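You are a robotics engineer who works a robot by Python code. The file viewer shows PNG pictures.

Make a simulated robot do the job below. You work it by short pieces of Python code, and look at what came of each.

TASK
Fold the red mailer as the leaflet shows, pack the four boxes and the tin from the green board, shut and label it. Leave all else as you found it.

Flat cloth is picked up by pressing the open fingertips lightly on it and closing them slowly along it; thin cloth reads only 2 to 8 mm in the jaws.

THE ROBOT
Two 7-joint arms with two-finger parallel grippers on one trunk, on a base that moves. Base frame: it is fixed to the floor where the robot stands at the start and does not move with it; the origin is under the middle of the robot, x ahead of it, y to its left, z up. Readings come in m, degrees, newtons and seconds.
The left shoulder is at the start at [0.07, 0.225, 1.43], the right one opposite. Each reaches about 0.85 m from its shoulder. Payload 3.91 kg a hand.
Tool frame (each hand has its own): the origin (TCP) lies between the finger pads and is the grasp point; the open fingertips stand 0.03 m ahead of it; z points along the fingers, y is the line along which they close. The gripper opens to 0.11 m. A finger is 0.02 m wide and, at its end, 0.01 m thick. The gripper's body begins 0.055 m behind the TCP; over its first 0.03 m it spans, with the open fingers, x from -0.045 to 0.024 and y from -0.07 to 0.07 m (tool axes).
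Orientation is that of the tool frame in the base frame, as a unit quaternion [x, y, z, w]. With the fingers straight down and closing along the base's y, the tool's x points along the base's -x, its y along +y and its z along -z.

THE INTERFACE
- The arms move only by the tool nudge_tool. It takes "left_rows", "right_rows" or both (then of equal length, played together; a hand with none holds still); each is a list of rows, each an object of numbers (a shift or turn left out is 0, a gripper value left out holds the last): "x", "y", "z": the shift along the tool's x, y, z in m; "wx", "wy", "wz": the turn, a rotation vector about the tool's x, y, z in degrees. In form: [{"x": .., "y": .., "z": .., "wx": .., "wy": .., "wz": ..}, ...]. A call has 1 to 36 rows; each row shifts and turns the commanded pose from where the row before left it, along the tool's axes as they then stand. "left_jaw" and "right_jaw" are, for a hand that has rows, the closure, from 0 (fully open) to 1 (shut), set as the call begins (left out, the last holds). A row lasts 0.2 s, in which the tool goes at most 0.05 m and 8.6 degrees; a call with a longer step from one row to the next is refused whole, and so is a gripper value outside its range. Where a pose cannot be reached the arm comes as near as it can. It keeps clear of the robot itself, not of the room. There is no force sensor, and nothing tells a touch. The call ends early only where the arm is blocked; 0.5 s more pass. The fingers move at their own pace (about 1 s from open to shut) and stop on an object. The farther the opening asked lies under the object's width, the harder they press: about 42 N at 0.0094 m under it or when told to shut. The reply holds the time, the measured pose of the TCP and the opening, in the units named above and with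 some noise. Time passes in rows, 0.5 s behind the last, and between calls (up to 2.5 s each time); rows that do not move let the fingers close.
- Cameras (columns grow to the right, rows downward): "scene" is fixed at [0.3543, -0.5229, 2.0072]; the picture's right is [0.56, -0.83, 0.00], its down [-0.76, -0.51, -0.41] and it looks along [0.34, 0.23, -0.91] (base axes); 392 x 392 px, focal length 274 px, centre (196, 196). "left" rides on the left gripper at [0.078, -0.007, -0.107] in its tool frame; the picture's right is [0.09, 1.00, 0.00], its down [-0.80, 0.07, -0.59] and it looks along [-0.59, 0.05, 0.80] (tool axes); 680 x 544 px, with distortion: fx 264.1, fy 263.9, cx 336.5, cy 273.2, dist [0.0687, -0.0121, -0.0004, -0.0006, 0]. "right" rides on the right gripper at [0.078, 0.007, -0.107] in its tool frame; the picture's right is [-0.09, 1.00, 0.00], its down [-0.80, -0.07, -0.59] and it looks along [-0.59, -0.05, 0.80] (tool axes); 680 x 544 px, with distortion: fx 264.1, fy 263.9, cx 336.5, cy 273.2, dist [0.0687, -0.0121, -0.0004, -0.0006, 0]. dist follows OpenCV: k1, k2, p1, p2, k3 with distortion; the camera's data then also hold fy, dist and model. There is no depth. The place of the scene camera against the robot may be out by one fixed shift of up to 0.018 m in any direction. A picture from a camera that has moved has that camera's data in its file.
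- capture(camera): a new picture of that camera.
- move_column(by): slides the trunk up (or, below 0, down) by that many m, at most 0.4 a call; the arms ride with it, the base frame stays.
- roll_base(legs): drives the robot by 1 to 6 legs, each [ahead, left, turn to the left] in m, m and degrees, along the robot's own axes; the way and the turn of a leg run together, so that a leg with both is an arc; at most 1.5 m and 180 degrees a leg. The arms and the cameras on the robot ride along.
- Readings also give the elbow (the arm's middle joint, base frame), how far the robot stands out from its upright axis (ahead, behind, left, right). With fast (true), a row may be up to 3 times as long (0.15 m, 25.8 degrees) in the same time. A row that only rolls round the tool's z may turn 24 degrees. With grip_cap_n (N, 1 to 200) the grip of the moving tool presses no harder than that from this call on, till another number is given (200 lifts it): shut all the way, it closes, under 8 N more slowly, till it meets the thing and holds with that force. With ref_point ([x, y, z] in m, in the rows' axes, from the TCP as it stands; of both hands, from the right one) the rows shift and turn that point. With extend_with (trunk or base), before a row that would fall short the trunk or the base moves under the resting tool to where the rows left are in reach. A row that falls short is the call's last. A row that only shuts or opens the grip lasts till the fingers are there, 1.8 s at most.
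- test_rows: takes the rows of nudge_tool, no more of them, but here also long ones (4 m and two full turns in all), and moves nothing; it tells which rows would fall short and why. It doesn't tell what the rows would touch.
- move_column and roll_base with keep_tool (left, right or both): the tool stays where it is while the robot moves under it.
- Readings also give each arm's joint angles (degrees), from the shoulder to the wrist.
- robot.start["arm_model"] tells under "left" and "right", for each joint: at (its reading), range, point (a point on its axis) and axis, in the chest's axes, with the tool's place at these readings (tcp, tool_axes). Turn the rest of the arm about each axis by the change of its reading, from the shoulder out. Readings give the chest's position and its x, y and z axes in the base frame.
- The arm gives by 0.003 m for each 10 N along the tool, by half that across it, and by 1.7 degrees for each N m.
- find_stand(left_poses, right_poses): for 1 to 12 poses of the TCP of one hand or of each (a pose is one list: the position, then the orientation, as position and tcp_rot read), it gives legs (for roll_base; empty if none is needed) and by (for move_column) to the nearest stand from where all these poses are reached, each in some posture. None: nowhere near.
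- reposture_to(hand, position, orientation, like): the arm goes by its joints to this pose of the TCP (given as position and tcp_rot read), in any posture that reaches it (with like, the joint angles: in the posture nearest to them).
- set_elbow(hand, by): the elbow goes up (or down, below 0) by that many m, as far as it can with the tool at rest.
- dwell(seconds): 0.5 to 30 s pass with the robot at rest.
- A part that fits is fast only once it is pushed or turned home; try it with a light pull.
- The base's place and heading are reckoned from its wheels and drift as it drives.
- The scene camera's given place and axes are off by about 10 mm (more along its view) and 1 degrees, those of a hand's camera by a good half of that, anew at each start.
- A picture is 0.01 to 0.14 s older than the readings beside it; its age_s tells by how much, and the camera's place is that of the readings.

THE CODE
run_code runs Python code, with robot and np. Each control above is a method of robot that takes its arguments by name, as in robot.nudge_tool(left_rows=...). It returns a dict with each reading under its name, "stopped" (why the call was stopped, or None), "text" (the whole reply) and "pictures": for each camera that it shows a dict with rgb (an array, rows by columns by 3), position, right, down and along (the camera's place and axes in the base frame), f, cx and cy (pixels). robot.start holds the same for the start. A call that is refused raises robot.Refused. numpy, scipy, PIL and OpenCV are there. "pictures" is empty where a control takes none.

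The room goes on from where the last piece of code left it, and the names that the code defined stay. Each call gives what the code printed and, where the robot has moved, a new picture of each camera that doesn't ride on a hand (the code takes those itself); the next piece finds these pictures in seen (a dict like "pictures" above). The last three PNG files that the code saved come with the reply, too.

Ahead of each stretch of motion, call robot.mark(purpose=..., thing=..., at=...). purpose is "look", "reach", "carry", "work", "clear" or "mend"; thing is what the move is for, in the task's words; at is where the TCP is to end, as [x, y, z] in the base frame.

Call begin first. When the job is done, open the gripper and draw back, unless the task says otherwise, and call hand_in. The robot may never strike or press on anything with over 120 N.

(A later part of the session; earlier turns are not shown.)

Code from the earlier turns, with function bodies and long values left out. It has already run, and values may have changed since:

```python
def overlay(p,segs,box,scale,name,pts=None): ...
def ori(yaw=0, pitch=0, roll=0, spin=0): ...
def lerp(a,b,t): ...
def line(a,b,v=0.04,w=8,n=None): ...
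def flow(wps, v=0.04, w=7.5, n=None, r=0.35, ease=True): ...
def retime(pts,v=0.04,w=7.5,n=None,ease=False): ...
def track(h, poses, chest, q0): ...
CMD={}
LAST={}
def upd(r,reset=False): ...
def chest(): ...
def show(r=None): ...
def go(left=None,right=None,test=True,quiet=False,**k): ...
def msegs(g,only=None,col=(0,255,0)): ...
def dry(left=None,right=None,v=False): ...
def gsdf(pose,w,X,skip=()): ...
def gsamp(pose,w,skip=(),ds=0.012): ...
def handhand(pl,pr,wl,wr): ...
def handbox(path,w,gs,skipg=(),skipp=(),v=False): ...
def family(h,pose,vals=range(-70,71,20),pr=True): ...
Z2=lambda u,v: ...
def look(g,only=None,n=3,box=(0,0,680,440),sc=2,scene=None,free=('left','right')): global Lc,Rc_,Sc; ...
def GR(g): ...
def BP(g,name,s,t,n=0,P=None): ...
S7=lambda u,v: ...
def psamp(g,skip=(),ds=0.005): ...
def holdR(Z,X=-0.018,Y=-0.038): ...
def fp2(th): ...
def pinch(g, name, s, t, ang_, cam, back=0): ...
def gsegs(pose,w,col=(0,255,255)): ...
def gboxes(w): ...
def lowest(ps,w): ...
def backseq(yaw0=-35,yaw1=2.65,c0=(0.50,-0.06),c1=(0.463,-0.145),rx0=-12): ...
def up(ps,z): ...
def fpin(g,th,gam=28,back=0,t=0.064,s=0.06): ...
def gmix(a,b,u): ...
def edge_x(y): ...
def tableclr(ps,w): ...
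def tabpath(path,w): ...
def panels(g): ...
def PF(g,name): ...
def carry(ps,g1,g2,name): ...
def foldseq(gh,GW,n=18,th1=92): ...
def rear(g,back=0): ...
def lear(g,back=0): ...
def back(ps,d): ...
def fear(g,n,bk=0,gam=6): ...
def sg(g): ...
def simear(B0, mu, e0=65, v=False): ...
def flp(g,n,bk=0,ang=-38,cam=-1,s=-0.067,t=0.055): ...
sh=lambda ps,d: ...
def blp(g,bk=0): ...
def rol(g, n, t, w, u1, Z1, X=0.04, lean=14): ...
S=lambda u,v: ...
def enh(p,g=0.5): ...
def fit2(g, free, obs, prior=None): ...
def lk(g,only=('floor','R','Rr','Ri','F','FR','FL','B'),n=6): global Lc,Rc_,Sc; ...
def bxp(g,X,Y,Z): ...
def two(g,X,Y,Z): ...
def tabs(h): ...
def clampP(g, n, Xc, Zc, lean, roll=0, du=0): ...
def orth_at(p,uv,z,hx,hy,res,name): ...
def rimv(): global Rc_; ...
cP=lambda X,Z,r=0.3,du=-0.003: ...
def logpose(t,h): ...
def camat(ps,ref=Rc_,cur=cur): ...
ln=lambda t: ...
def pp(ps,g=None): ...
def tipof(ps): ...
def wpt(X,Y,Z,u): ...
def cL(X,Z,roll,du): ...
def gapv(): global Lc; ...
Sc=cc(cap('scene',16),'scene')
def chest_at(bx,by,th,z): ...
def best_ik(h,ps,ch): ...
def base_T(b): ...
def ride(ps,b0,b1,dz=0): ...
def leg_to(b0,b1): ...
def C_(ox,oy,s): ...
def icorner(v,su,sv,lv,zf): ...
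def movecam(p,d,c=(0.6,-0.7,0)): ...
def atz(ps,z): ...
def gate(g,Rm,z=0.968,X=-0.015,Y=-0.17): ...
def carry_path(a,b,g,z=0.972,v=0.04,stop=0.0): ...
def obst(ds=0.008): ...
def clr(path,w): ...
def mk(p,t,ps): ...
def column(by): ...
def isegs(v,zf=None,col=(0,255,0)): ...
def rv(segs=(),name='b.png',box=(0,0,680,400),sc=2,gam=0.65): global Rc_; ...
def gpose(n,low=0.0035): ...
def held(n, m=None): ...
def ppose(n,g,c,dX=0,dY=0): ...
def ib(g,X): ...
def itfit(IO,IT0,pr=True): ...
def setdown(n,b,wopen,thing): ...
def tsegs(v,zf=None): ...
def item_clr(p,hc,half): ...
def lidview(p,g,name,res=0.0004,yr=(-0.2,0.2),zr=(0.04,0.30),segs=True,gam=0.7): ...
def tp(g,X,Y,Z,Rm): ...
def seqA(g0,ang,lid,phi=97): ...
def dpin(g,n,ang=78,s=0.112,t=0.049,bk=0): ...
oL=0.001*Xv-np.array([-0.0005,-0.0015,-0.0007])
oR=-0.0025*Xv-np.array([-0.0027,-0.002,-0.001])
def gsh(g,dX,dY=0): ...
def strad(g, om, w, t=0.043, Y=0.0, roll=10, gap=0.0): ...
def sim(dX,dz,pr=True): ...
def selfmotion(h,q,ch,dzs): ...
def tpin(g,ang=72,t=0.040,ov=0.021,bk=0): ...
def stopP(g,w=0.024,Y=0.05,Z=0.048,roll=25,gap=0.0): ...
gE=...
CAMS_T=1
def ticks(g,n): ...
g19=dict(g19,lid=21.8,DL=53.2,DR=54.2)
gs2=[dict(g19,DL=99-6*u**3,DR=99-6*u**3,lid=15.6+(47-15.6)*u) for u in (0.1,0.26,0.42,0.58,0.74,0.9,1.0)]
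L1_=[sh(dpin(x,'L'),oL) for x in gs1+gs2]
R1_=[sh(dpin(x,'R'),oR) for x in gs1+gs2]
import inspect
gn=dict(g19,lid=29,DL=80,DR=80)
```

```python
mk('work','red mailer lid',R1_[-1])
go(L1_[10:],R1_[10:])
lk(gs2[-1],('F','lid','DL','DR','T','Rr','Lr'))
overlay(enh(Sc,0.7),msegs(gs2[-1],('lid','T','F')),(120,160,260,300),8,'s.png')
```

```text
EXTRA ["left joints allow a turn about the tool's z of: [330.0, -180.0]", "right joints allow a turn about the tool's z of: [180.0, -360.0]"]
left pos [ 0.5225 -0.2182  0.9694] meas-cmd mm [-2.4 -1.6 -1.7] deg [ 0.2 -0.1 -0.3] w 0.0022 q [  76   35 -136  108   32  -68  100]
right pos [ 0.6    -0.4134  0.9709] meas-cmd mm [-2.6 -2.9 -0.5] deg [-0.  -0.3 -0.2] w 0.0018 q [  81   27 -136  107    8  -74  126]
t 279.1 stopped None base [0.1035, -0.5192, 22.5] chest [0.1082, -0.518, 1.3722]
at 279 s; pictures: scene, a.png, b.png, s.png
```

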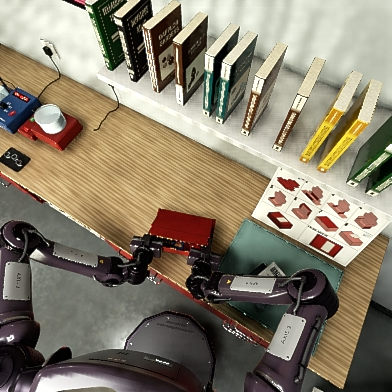

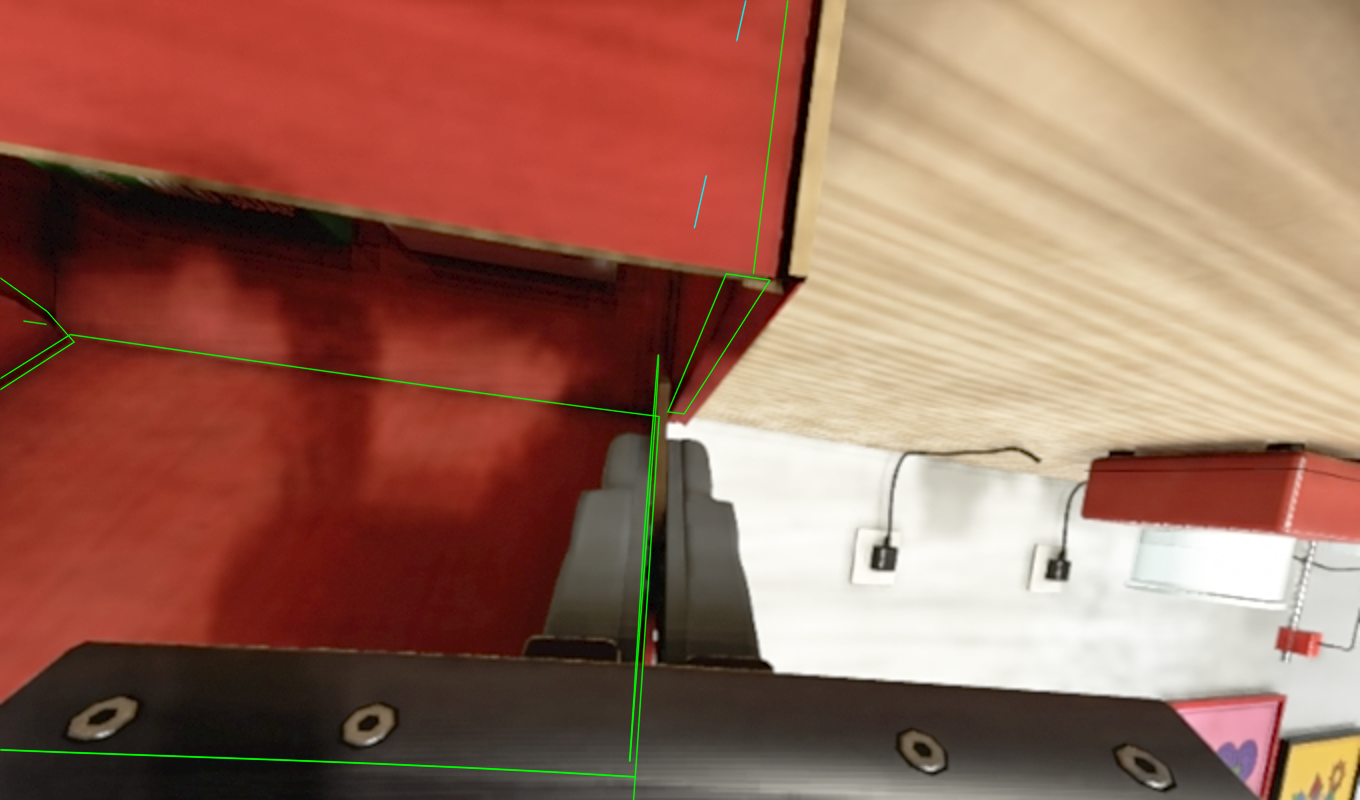

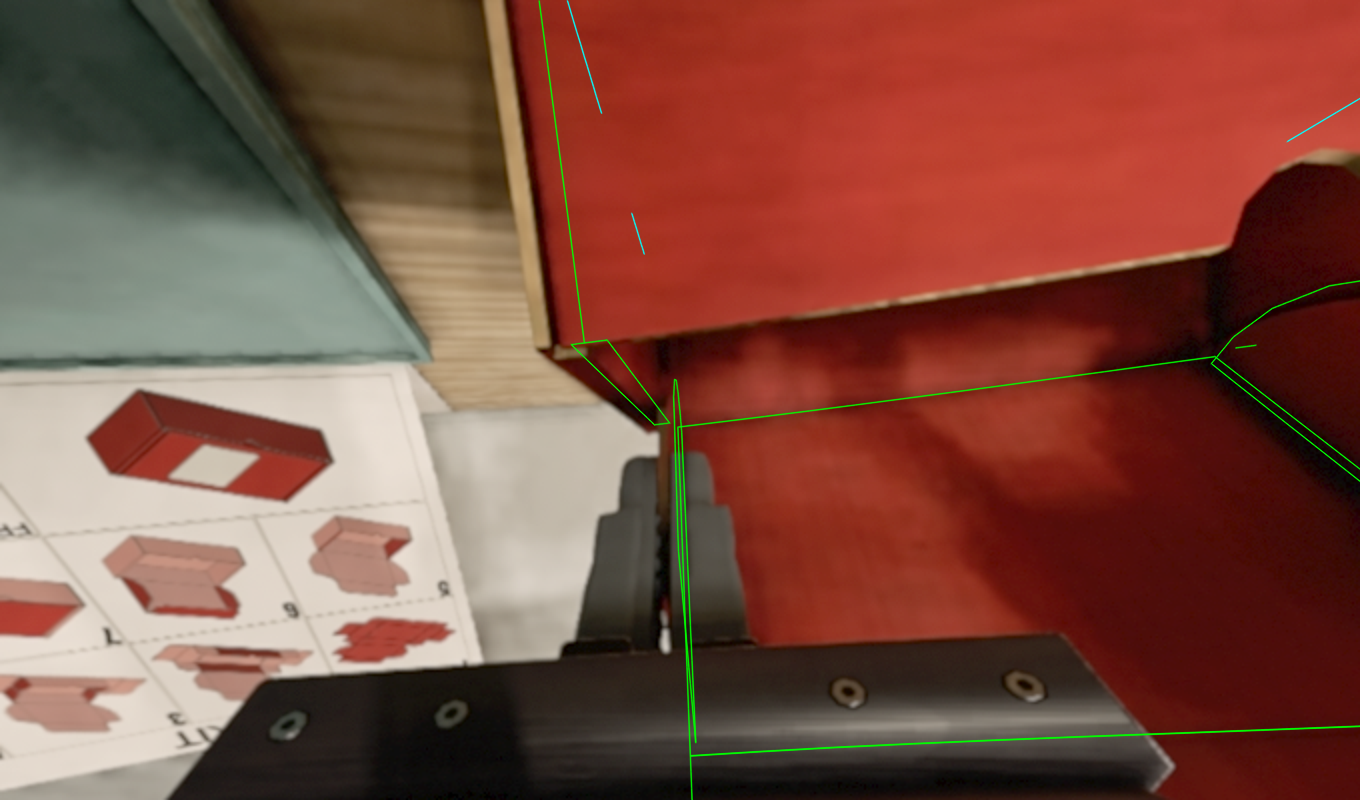

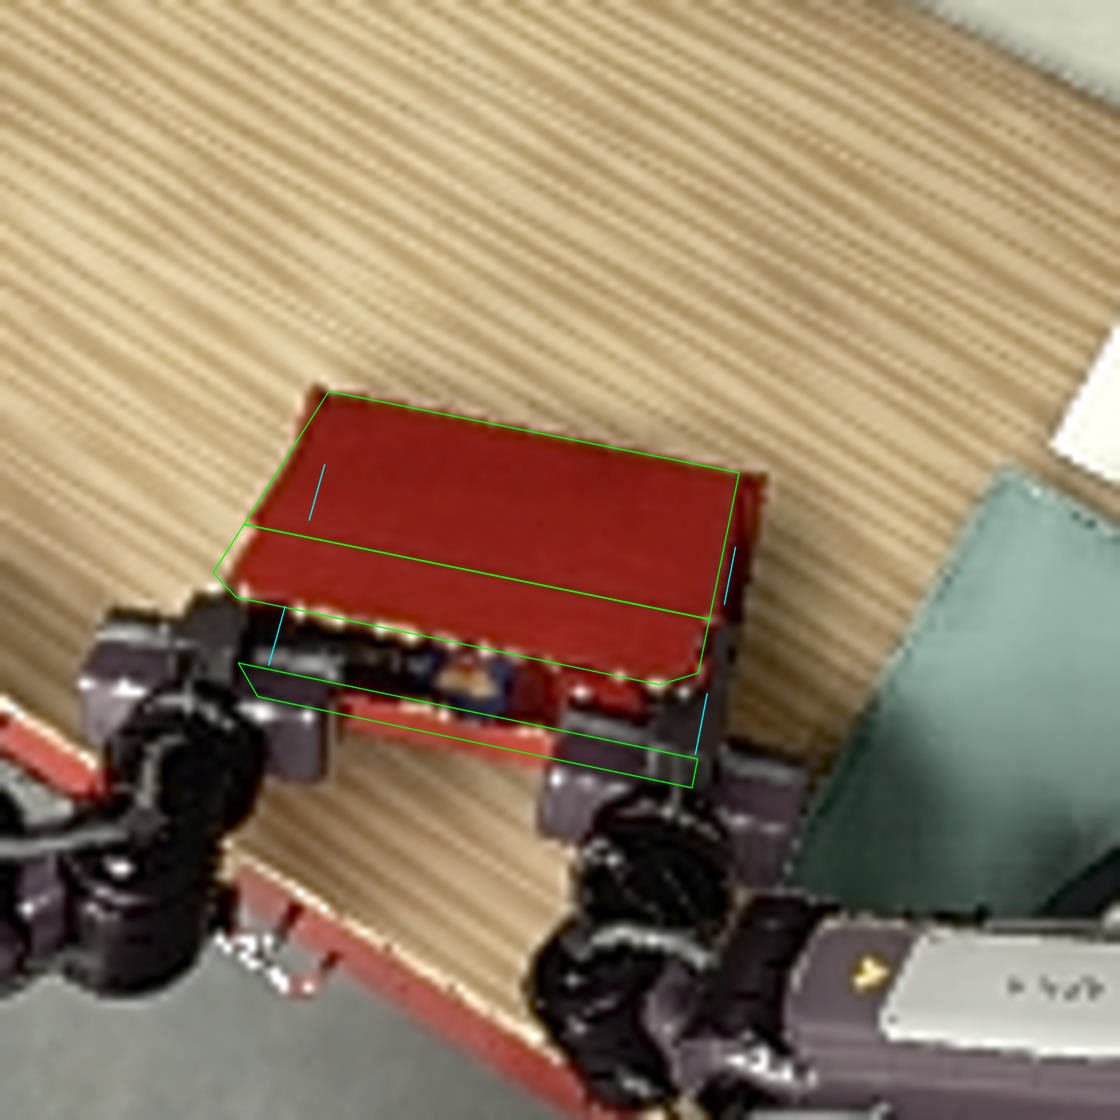

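```python
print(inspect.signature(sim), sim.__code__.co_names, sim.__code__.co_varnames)
out=sim(0,0)
print(type(out))
print(gE)
print(CAMS_T)
```

```text
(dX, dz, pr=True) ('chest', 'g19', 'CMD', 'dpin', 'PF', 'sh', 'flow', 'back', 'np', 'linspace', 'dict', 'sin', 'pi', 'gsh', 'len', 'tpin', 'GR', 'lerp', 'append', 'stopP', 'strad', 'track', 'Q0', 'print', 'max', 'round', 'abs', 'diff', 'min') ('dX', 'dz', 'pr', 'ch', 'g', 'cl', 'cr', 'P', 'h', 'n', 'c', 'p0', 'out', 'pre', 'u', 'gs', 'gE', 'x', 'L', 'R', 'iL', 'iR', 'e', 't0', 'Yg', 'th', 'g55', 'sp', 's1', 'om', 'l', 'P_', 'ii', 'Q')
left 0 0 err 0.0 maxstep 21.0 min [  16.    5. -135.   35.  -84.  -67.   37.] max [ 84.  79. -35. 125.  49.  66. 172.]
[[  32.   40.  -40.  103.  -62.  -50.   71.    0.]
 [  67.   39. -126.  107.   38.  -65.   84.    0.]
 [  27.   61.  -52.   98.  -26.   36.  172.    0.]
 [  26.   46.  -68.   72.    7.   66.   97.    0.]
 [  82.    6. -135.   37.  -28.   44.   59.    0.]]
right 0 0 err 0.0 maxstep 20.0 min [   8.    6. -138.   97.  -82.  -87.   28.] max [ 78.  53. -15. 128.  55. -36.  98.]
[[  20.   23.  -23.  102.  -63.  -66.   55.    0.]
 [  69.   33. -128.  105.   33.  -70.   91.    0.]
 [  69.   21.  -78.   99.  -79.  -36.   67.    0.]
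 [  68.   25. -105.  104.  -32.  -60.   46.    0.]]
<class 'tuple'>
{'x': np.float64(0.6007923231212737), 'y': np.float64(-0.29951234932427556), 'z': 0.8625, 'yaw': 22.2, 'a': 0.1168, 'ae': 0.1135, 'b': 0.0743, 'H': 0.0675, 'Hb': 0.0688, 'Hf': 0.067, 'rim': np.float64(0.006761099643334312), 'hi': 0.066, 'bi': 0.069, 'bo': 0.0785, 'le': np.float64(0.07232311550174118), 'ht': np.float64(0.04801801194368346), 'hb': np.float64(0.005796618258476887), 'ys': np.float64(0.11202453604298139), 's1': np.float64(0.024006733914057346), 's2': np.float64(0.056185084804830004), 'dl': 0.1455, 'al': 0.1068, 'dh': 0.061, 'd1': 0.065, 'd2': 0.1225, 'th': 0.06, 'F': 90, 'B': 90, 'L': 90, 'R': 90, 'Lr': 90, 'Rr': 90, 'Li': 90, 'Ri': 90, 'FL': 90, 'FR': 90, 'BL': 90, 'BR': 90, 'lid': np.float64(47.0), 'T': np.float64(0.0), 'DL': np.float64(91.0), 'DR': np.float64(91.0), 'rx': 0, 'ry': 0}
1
at 279 s; pictures: none, as the robot has not moved
```

```python
print([type(o) for o in out],[len(o) for o in out])
try:
    Ls,Rs=out[0],out[1]
    for i,a in enumerate(Ls): print(i,pp(a,g19))
except Exception as e: print(e)
```

```text
6 0.8  0.22]
8 tcp [-0.035  0.161  0.144] tip [-0.019  0.158  0.119] z [ 0.52 -0.12 -0.85] x [-0.65  0.59 -0.48] y [0.56 0.8  0.22]
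9 tcp [-0.004  0.136  0.157] tip [0.012 0.132 0.131] z [ 0.52 -0.12 -0.85] x [-0.65  0.59 -0.48] y [0.56 0.8  0.22]
10 tcp [-0.002  0.133  0.159] tip [0.013 0.129 0.133] z [ 0.49 -0.11 -0.86] x [-0.72  0.51 -0.47] y [0.5  0.85 0.17]
11 tcp [-0.002  0.128  0.16 ] tip [0.012 0.125 0.134] z [ 0.48 -0.09 -0.87] x [-0.78  0.42 -0.47] y [0.41 0.9  0.13]
12 tcp [-0.002  0.123  0.161] tip [0.012 0.121 0.135] z [ 0.47 -0.07 -0.88] x [-0.83  0.32 -0.46] y [0.31 0.94 0.09]
13 tcp [-0.002  0.118  0.162] tip [0.012 0.116 0.136] z [ 0.46 -0.05 -0.89] x [-0.86  0.22 -0.46] y [0.21 0.97 0.06]
14 tcp [-0.002  0.112  0.163] tip [0.012 0.112 0.136] z [ 0.46 -0.02 -0.89] x [-0.88  0.11 -0.45] y [0.11 0.99 0.03]
15 tcp [-0.002  0.107  0.163] tip [0.012 0.107 0.136] z [ 0.45 -0.   -0.89] x [-0.89  0.   -0.45] y [0. 1. 0.]
16 tcp [-0.002  0.102  0.162] tip [0.011 0.102 0.136] z [ 0.46  0.02 -0.89] x [-0.88 -0.1  -0.46] y [-0.1   0.99 -0.03]
17 tcp [-0.01   0.102  0.156] tip [0.006 0.102 0.131] z [ 0.53  0.02 -0.85] x [-0.84 -0.1  -0.53] y [-0.1   0.99 -0.03]
18 tcp [-0.016  0.102  0.149] tip [0.001 0.103 0.125] z [ 0.59  0.02 -0.81] x [-0.8  -0.1  -0.59] y [-0.09  1.   -0.04]
19 tcp [-0.023  0.102  0.142] tip [-0.003  0.103  0.119] z [ 0.65  0.02 -0.76] x [-0.75 -0.09 -0.65] y [-0.08  1.   -0.04]
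20 tcp [-0.028  0.103  0.134] tip [-0.007  0.104  0.113] z [ 0.71  0.02 -0.7 ] x [-0.7  -0.07 -0.71] y [-0.06  1.   -0.04]
21 tcp [-0.033  0.104  0.126] tip [-0.01   0.104  0.106] z [ 0.77  0.01 -0.64] x [-0.64 -0.06 -0.76] y [-0.05  1.   -0.04]
22 tcp [-0.037  0.105  0.117] tip [-0.013  0.105  0.099] z [ 0.81  0.01 -0.58] x [-0.58 -0.04 -0.81] y [-0.03  1.   -0.03]
23 tcp [-0.041  0.106  0.108] tip [-0.015  0.106  0.092] z [ 0.86  0.   -0.52] x [-0.51 -0.02 -0.86] y [-0.01  1.   -0.01]
24 tcp [-0.058  0.106  0.118] tip [-0.033  0.106  0.103] z [ 0.86  0.   -0.52] x [-0.51 -0.02 -0.86] y [-0.01  1.   -0.01]
25 tcp [-0.079  0.11   0.134] tip [-0.054  0.109  0.117] z [ 0.84 -0.03 -0.55] x [-0.55 -0.07 -0.83] y [-0.01  1.   -0.07]
26 tcp [-0.083  0.118  0.141] tip [-0.059  0.115  0.123] z [ 0.8  -0.09 -0.6 ] x [-0.6  -0.15 -0.78] y [-0.02  0.98 -0.17]
27 tcp [-0.085  0.126  0.147] tip [-0.062  0.121  0.128] z [ 0.75 -0.15 -0.64] x [-0.66 -0.23 -0.72] y [-0.04  0.96 -0.27]
28 tcp [-0.085  0.134  0.153] tip [-0.064  0.127  0.132] z [ 0.71 -0.22 -0.67] x [-0.7  -0.3  -0.64] y [-0.06  0.93 -0.37]
29 tcp [-0.086  0.142  0.158] tip [-0.066  0.133  0.137] z [ 0.66 -0.29 -0.69] x [-0.75 -0.37 -0.56] y [-0.09  0.88 -0.46]
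30 tcp [-0.086  0.149  0.163] tip [-0.068  0.139  0.142] z [ 0.61 -0.36 -0.7 ] x [-0.78 -0.42 -0.46] y [-0.13  0.83 -0.54]
31 tcp [-0.087  0.157  0.169] tip [-0.07   0.144  0.147] z [ 0.56 -0.44 -0.7 ] x [-0.81 -0.47 -0.36] y [-0.17  0.77 -0.62]
32 tcp [-0.087  0.163  0.174] tip [-0.071  0.147  0.153] z [ 0.51 -0.51 -0.69] x [-0.83 -0.5  -0.25] y [-0.22  0.7  -0.68]
33 tcp [-0.087  0.167  0.179] tip [-0.073  0.149  0.159] z [ 0.47 -0.58 -0.67] x [-0.84 -0.52 -0.14] y [-0.27  0.63 -0.73]
34 tcp [-0.086  0.169  0.183] tip [-0.074  0.149  0.164] z [ 0.42 -0.65 -0.63] x [-0.85 -0.53 -0.02] y [-0.32  0.55 -0.77]
35 tcp [-0.085  0.169  0.188] tip [-0.074  0.148  0.17 ] z [ 0.38 -0.71 -0.59] x [-0.84 -0.53  0.09] y [-0.38  0.46 -0.8 ]
36 tcp [-0.084  0.167  0.192] tip [-0.074  0.144  0.176] z [ 0.34 -0.77 -0.54] x [-0.83 -0.51  0.21] y [-0.43  0.38 -0.82]
37 tcp [-0.083  0.164  0.196] tip [-0.074  0.139  0.181] z [ 0.31 -0.83 -0.47] x [-0.82 -0.49  0.32] y [-0.49  0.29 -0.82]
38 tcp [-0.082  0.161  0.2  ] tip [-0.073  0.135  0.188] z [ 0.28 -0.87 -0.4 ] x [-0.79 -0.45  0.42] y [-0.55  0.2  -0.81]
39 tcp [-0.08   0.157  0.204] tip [-0.072  0.13   0.194] z [ 0.25 -0.91 -0.33] x [-0.76 -0.4   0.52] y [-0.6   0.12 -0.79]
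40 tcp [-0.078  0.15   0.207] tip [-0.071  0.122  0.199] z [ 0.23 -0.94 -0.25] x [-0.72 -0.34  0.61] y [-0.66  0.04 -0.75]
41 tcp [-0.071  0.123  0.203] tip [-0.064  0.095  0.197] z [ 0.23 -0.95 -0.21] x [-0.7  -0.31  0.65] y [-0.68 -0.   -0.73]
42 tcp [-0.068  0.111  0.2  ] tip [-0.061  0.082  0.194] z [ 0.23 -0.95 -0.21] x [-0.7  -0.31  0.65] y [-0.68 -0.   -0.73]
43 tcp [-0.073  0.111  0.194] tip [-0.065  0.082  0.189] z [ 0.25 -0.95 -0.18] x [-0.78 -0.31  0.54] y [-0.57  0.   -0.82]
44 tcp [-0.076  0.111  0.188] tip [-0.068  0.082  0.184] z [ 0.28 -0.95 -0.14] x [-0.85 -0.31  0.42] y [-0.44  0.   -0.9 ]
45 tcp [-0.079  0.111  0.181] tip [-0.07   0.082  0.179] z [ 0.29 -0.95 -0.09] x [-0.91 -0.31  0.29] y [-0.3  -0.   -0.95]
46 tcp [-0.081  0.111  0.174] tip [-0.072  0.082  0.173] z [ 0.31 -0.95 -0.05] x [-0.94 -0.31  0.15] y [-0.16 -0.   -0.99]
47 tcp [-0.081  0.111  0.167] tip [-0.072  0.082  0.167] z [ 0.31 -0.95 -0.  ] x [-0.95 -0.31  0.01] y [-0.01  0.   -1.  ]
48 tcp [-0.081  0.111  0.16 ] tip [-0.072  0.082  0.161] z [ 0.31 -0.95  0.04] x [-0.94 -0.31 -0.13] y [ 0.14  0.   -0.99]
49 tcp [-0.079  0.111  0.153] tip [-0.07   0.082  0.155] z [ 0.3  -0.95  0.09] x [-0.91 -0.31 -0.27] y [ 0.28  0.   -0.96]
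50 tcp [-0.077  0.111  0.146] tip [-0.068  0.082  0.15 ] z [ 0.28 -0.95  0.13] x [-0.86 -0.31 -0.4 ] y [ 0.42  0.   -0.91]
51 tcp [-0.073  0.111  0.139] tip [-0.065  0.082  0.144] z [ 0.26 -0.95  0.17] x [-0.79 -0.31 -0.52] y [ 0.55  0.   -0.83]
52 tcp [-0.069  0.111  0.134] tip [-0.062  0.082  0.14 ] z [ 0.23 -0.95  0.21] x [-0.71 -0.31 -0.64] y [ 0.67  0.   -0.74]
53 tcp [-0.074  0.111  0.14 ] tip [-0.066  0.082  0.145] z [ 0.26 -0.95  0.16] x [-0.81 -0.31 -0.5 ] y [ 0.53  0.   -0.85]
54 tcp [-0.078  0.111  0.148] tip [-0.069  0.082  0.152] z [ 0.29 -0.95  0.12] x [-0.88 -0.31 -0.36] y [ 0.37  0.   -0.93]
55 tcp [-0.08   0.111  0.156] tip [-0.071  0.082  0.158] z [ 0.3  -0.95  0.06] x [-0.93 -0.31 -0.2 ] y [ 0.21 -0.   -0.98]
56 tcp [-0.086  0.129  0.155] tip [-0.077  0.101  0.157] z [ 0.3  -0.95  0.06] x [-0.93 -0.31 -0.2 ] y [ 0.21 -0.   -0.98]
57 tcp [-0.084  0.15   0.152] tip [-0.076  0.121  0.153] z [ 0.26 -0.97  0.03] x [-0.93 -0.26 -0.26] y [ 0.26  0.04 -0.97]
58 tcp [-0.073  0.154  0.149] tip [-0.067  0.125  0.148] z [ 0.2  -0.98 -0.03] x [-0.92 -0.18 -0.34] y [ 0.33  0.1  -0.94]
59 tcp [-0.061  0.156  0.145] tip [-0.057  0.127  0.143] z [ 0.14 -0.99 -0.1 ] x [-0.9  -0.09 -0.42] y [ 0.4   0.15 -0.9 ]
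60 tcp [-0.049  0.158  0.142] tip [-0.046  0.128  0.137] z [ 0.09 -0.98 -0.17] x [-0.87  0.01 -0.48] y [ 0.48  0.19 -0.86]
61 tcp [-0.036  0.159  0.14 ] tip [-0.035  0.13   0.132] z [ 0.04 -0.97 -0.24] x [-0.83  0.1  -0.54] y [ 0.55  0.22 -0.81]
62 tcp [-0.024  0.16   0.137] tip [-0.024  0.132  0.127] z [-0.   -0.95 -0.31] x [-0.78  0.2  -0.59] y [ 0.62  0.24 -0.75]
63 tcp [-0.011  0.161  0.134] tip [-0.013  0.133  0.122] z [-0.04 -0.92 -0.39] x [-0.73  0.29 -0.62] y [ 0.69  0.26 -0.68]
64 tcp [0.001 0.16  0.13 ] tip [-0.001  0.134  0.117] z [-0.06 -0.88 -0.46] x [-0.66  0.39 -0.65] y [ 0.75  0.26 -0.61]
65 tcp [0.015 0.157 0.127] tip [0.012 0.132 0.111] z [-0.08 -0.84 -0.54] x [-0.58  0.48 -0.66] y [ 0.81  0.26 -0.53]
66 tcp [0.029 0.151 0.124] tip [0.026 0.127 0.106] z [-0.09 -0.79 -0.61] x [-0.5   0.56 -0.66] y [ 0.86  0.24 -0.45]
67 tcp [0.044 0.142 0.12 ] tip [0.041 0.12  0.1  ] z [-0.1  -0.73 -0.67] x [-0.42  0.64 -0.64] y [ 0.9   0.22 -0.37]
68 tcp [0.06  0.128 0.116] tip [0.057 0.108 0.094] z [-0.09 -0.67 -0.74] x [-0.33  0.72 -0.61] y [ 0.94  0.19 -0.28]
69 tcp [0.076 0.114 0.113] tip [0.073 0.096 0.089] z [-0.08 -0.61 -0.79] x [-0.24  0.78 -0.58] y [ 0.97  0.15 -0.2 ]
70 tcp [0.092 0.099 0.109] tip [0.09  0.083 0.083] z [-0.05 -0.54 -0.84] x [-0.15  0.84 -0.53] y [ 0.99  0.1  -0.12]
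71 tcp [0.106 0.084 0.103] tip [0.106 0.07  0.076] z [-0.02 -0.47 -0.88] x [-0.06  0.88 -0.47] y [ 1.    0.04 -0.05]
72 tcp [0.105 0.067 0.085] tip [0.105 0.055 0.058] z [-0.   -0.42 -0.91] x [-0.    0.91 -0.42] y [ 1. -0.  0.]
73 tcp [0.098 0.063 0.075] tip [0.098 0.05  0.048] z [-0.   -0.42 -0.91] x [-0.    0.91 -0.42] y [ 1. -0.  0.]
at 279 s; pictures: none, as the robot has not moved
```

```python
gE=dict(gs2[-1])
def toTuck(ang=72,t=0.040,ov=0.021,wy=0.06):
    e=CMD['left']; t0=tpin(gE,ang,t,ov)
    a=back(e,0.05); b=back(t0,0.045)
    m=lerp(a,b,0.5); m=sh(m,wy*GR(gE)[:,1]*0.6+np.array([0,0,0.0]))
    return flow([e,a,m,b],v=0.04,w=8,r=0.4),t0
for ang in (60,72,80,90):
    P,t0=toTuck(ang)
    P2=P+line(P[-1],t0,n=3)+[tpin(dict(gE,T=th),ang) for th in np.arange(8,88,8)]
    q=track('left',P2,chest(),LAST['left_joint angles'])
    print(ang,len(P),'at pre',q[len(P)-1].round(0),'at t0',q[len(P)+2].round(0),'end',q[-1].round(0),'err',q[:,7].max().round(1))
    print('  min',q.min(0).round(0),'max',q.max(0).round(0))
    handbox(P,0.024,gE)
    handhand(P,None,0.024,0.002)
```

```text
60 16 at pre [  1.  66. -22. 112. -32.  23. 172.   0.] at t0 [  9.  57. -29. 108. -35.  17. 169.   0.] end [  9.  41. -47.  77.  -2.  62.  91.   0.] err 0.1
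  min [  -2.   35. -139.   77.  -35.  -71.   91.    0.] max [ 79.  79. -22. 126.  35.  62. 172.   0.]
box (0.004, 1, 'tip', 'DL') table (0.112, 0, 'fin')
hands (np.float64(0.097), 0, 'body', 'body')
72 17 at pre [ 23.  67. -48.  99. -26.  42. 172.   0.] at t0 [ 26.  61. -50.  98. -27.  36. 171.   0.] end [ 25.  48. -66.  75.   4.  63.  99.   0.] err 0.1
  min [  19.   35. -139.   75.  -27.  -71.   99.    0.] max [ 79.  76. -48. 124.  35.  63. 172.   0.]
box (0.004, 1, 'tip', 'DL') table (0.112, 0, 'fin')
hands (np.float64(0.096), 0, 'body', 'body')
80 17 at pre [ 36.  64. -64.  90. -23.  54. 172.   0.] at t0 [ 36.  59. -64.  91. -23.  48. 172.   0.] end [ 36.  50. -79.  74.   7.  65. 103.   0.] err 0.1
  min [  34.   35. -139.   74.  -23.  -71.   99.    0.] max [ 79.  74. -64. 124.  35.  65. 172.   0.]
box (0.004, 1, 'tip', 'DL') table (0.113, 0, 'fin')
hands (np.float64(0.097), 0, 'body', 'body')
90 18 at pre [ 47.  57. -78.  78. -19.  69. 172.   0.] at t0 [ 45.  54. -75.  81. -20.  63. 172.   0.] end [ 50.  49. -95.  72.   8.  67. 107.   0.] err 0.1
  min [  45.   35. -139.   72.  -20.  -71.   99.    0.] max [ 79.  72. -75. 123.  35.  69. 172.   0.]
box (0.004, 2, 'tip', 'DL') table (0.112, 0, 'fin')
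hands (np.float64(0.097), 0, 'body', 'body')
at 279 s; pictures: none, as the robot has not moved
```

```python
P,t0=toTuck(72)
dry(P+line(P[-1],t0,n=3)+[tpin(dict(gE,T=th),72) for th in np.arange(8,88,8)],None)
for i,a in enumerate(P): print(i,pp(a,g19))
```

```text
every row is in reach
left 30 end [ 25.  48. -66.  75.   4.  63.  99.   0.] min [  19.   35. -139.   75.  -27.  -71.   99.    0.] max [ 79.  76. -48. 124.  35.  63. 172.   0.]
0 tcp [-0.058  0.105  0.12 ] tip [-0.033  0.106  0.105] z [ 0.86  0.01 -0.52] x [-0.51 -0.05 -0.86] y [-0.04  1.   -0.04]
1 tcp [-0.077  0.111  0.135] tip [-0.052  0.11   0.119] z [ 0.83 -0.03 -0.56] x [-0.56 -0.12 -0.82] y [-0.04  0.99 -0.12]
2 tcp [-0.08   0.119  0.142] tip [-0.057  0.116  0.124] z [ 0.79 -0.1  -0.61] x [-0.62 -0.21 -0.76] y [-0.05  0.97 -0.22]
3 tcp [-0.081  0.127  0.148] tip [-0.059  0.122  0.128] z [ 0.74 -0.17 -0.65] x [-0.67 -0.29 -0.69] y [-0.07  0.94 -0.32]
4 tcp [-0.081  0.135  0.153] tip [-0.06   0.127  0.133] z [ 0.69 -0.24 -0.68] x [-0.72 -0.36 -0.6 ] y [-0.1   0.9  -0.42]
5 tcp [-0.081  0.142  0.158] tip [-0.061  0.133  0.137] z [ 0.64 -0.32 -0.7 ] x [-0.76 -0.42 -0.5 ] y [-0.13  0.85 -0.51]
6 tcp [-0.08   0.149  0.163] tip [-0.063  0.137  0.142] z [ 0.59 -0.4  -0.7 ] x [-0.79 -0.47 -0.4 ] y [-0.17  0.79 -0.59]
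7 tcp [-0.08   0.155  0.168] tip [-0.064  0.14   0.147] z [ 0.54 -0.48 -0.69] x [-0.81 -0.5  -0.29] y [-0.21  0.72 -0.66]
8 tcp [-0.08   0.158  0.173] tip [-0.065  0.142  0.153] z [ 0.49 -0.55 -0.67] x [-0.83 -0.53 -0.17] y [-0.26  0.64 -0.72]
9 tcp [-0.08   0.161  0.178] tip [-0.067  0.142  0.159] z [ 0.44 -0.63 -0.64] x [-0.84 -0.54 -0.05] y [-0.31  0.56 -0.77]
10 tcp [-0.08   0.161  0.183] tip [-0.068  0.14   0.165] z [ 0.4 -0.7 -0.6] x [-0.84 -0.54  0.07] y [-0.37  0.48 -0.8 ]
11 tcp [-0.079  0.16   0.188] tip [-0.069  0.137  0.171] z [ 0.35 -0.76 -0.55] x [-0.83 -0.52  0.19] y [-0.43  0.39 -0.82]
12 tcp [-0.079  0.159  0.193] tip [-0.07   0.134  0.178] z [ 0.32 -0.82 -0.48] x [-0.81 -0.49  0.31] y [-0.49  0.3  -0.82]
13 tcp [-0.079  0.157  0.198] tip [-0.07   0.131  0.185] z [ 0.28 -0.87 -0.41] x [-0.79 -0.45  0.42] y [-0.55  0.21 -0.81]
14 tcp [-0.079  0.156  0.203] tip [-0.071  0.128  0.193] z [ 0.25 -0.91 -0.33] x [-0.75 -0.4   0.52] y [-0.6   0.12 -0.79]
15 tcp [-0.078  0.154  0.208] tip [-0.071  0.126  0.2  ] z [ 0.23 -0.94 -0.25] x [-0.71 -0.34  0.61] y [-0.66  0.03 -0.75]
16 tcp [-0.078  0.153  0.21 ] tip [-0.072  0.125  0.203] z [ 0.23 -0.95 -0.21] x [-0.7  -0.31  0.65] y [-0.68  0.   -0.73]
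at 279 s; pictures: scene
```

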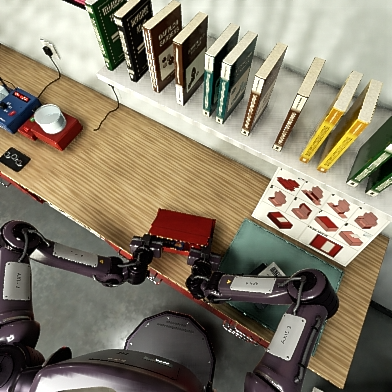

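```python
handbox(P,0.024,gE,skipp=('DL',))
mk('reach','red mailer tuck flap',t0)
go([CMD['left']],None,left_jaw=0.78,quiet=True)
go(P,None)
lk(gE,('F','lid','DL','DR','T','Rr','Lr'))
overlay(enh(Sc,0.7),msegs(gE,('lid','T','F')),(120,160,260,300),8,'s.png')
```

```text
box (0.015, 0, 'body', 'T') table (0.112, 0, 'fin')
EXTRA ["left joints allow a turn about the tool's z of: [330.0, -180.0]"]
EXTRA ["left joints allow a turn about the tool's z of: [360.0, 0.0]"]
left pos [ 0.469  -0.1879  1.0702] meas-cmd mm [-1.3 -0.8 -1.9] deg [ 0.4  0.2 -0.6] w 0.0238 q [ 25  68 -52 100 -24  42 173]
right pos [ 0.5995 -0.4132  0.9713] meas-cmd mm [-3.1 -2.7 -0.1] deg [-0.2 -0.2 -0.2] w 0.0018 q [  81   27 -136  108    7  -74  126]
t 284.4 stopped None base [0.1035, -0.5192, 22.5] chest [0.1072, -0.5175, 1.371]
at 284 s; pictures: scene, a.png, b.png, s.png
```

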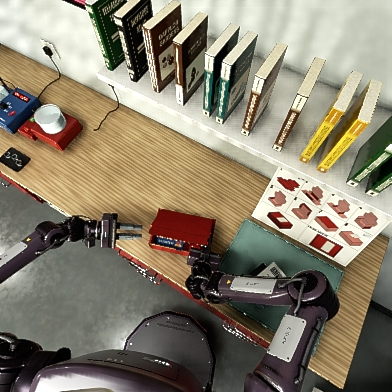

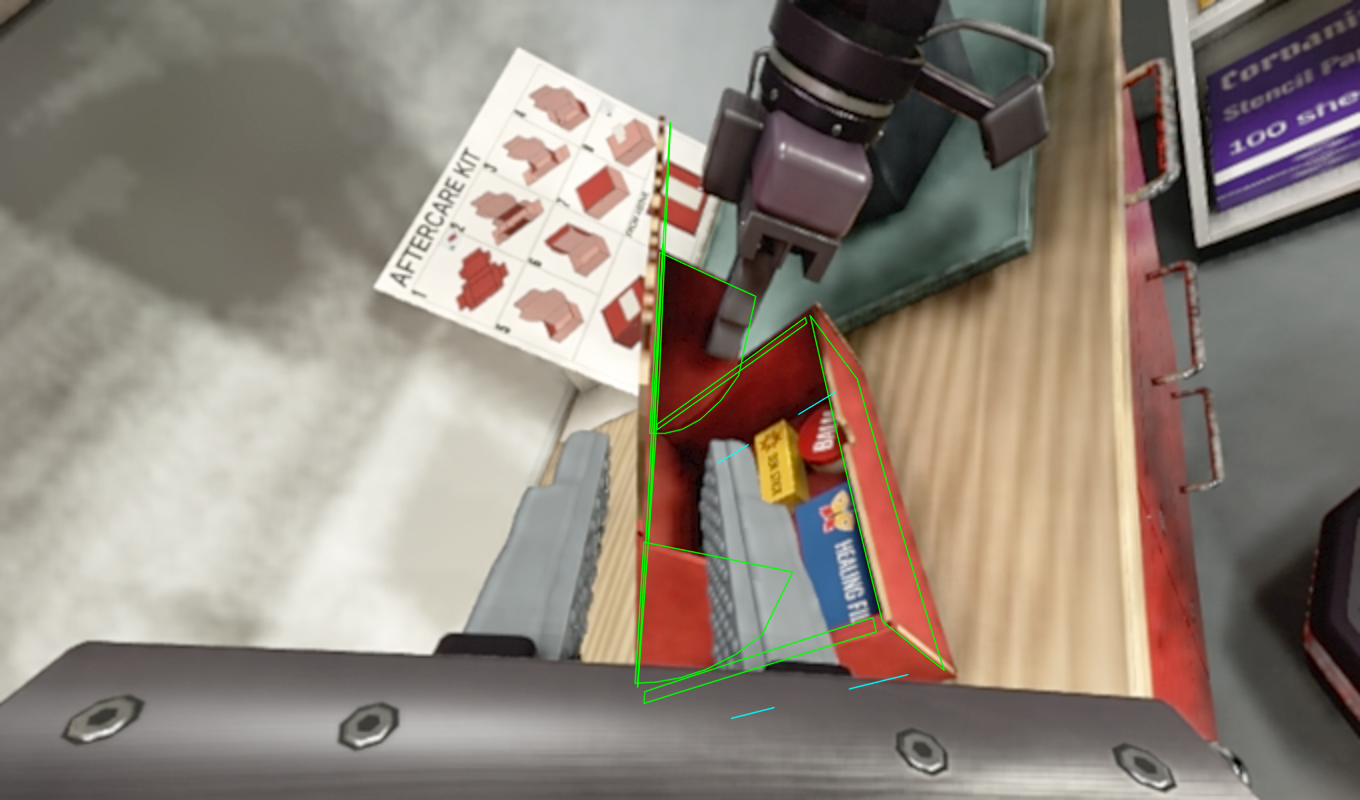

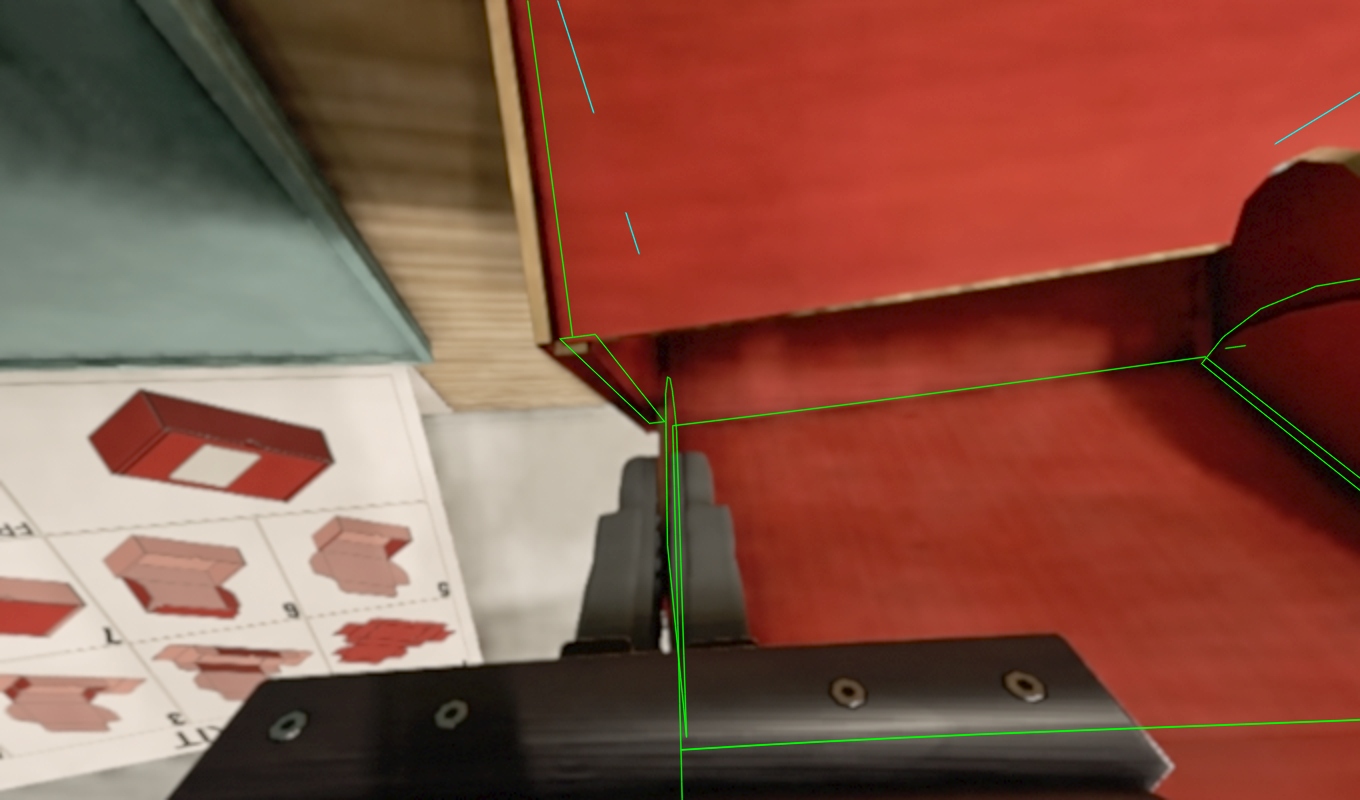

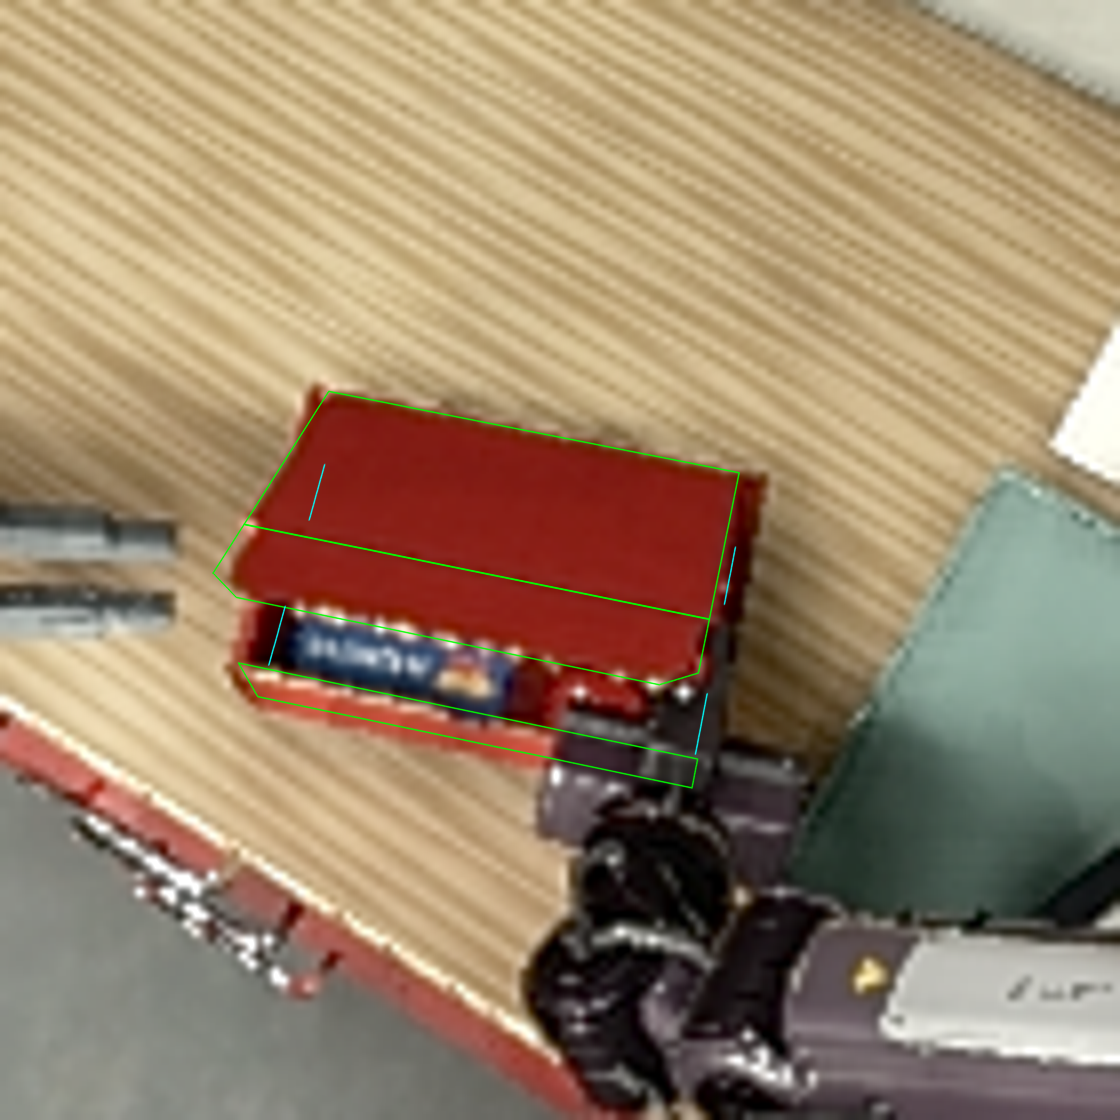

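```python
oL2=np.array([0.0013,0.0008,0.0019])
t0c=sh(t0,oL2)
go(line(CMD['left'],t0c,n=3),None,quiet=True)
go([CMD['left']],None,left_jaw=1.0)
lk(gE,('F','lid','DL','DR','T','Rr','Lr'))
overlay(enh(Sc,0.7),msegs(gE,('lid','T','F')),(120,160,260,300),8,'s.png')
```

```text
EXTRA ["left joints allow a turn about the tool's z of: [360.0, -20.0]"]
EXTRA ["left joints allow a turn about the tool's z of: [360.0, -20.0]"]
left pos [ 0.4955 -0.2244  1.0626] meas-cmd mm [-1.7 -2.3 -1.9] deg [ 0.4 -0.4 -0.2] w 0.0016 q [ 27  62 -53 100 -25  36 172]
right pos [ 0.5995 -0.4129  0.9707] meas-cmd mm [-3.1 -2.4 -0.7] deg [-0.1 -0.4 -0.1] w 0.0018 q [  81   27 -136  107    8  -74  126]
t 286.7 stopped None base [0.1035, -0.5192, 22.5] chest [0.1076, -0.5174, 1.371]
at 287 s; pictures: scene, a.png, b.png, s.png
```

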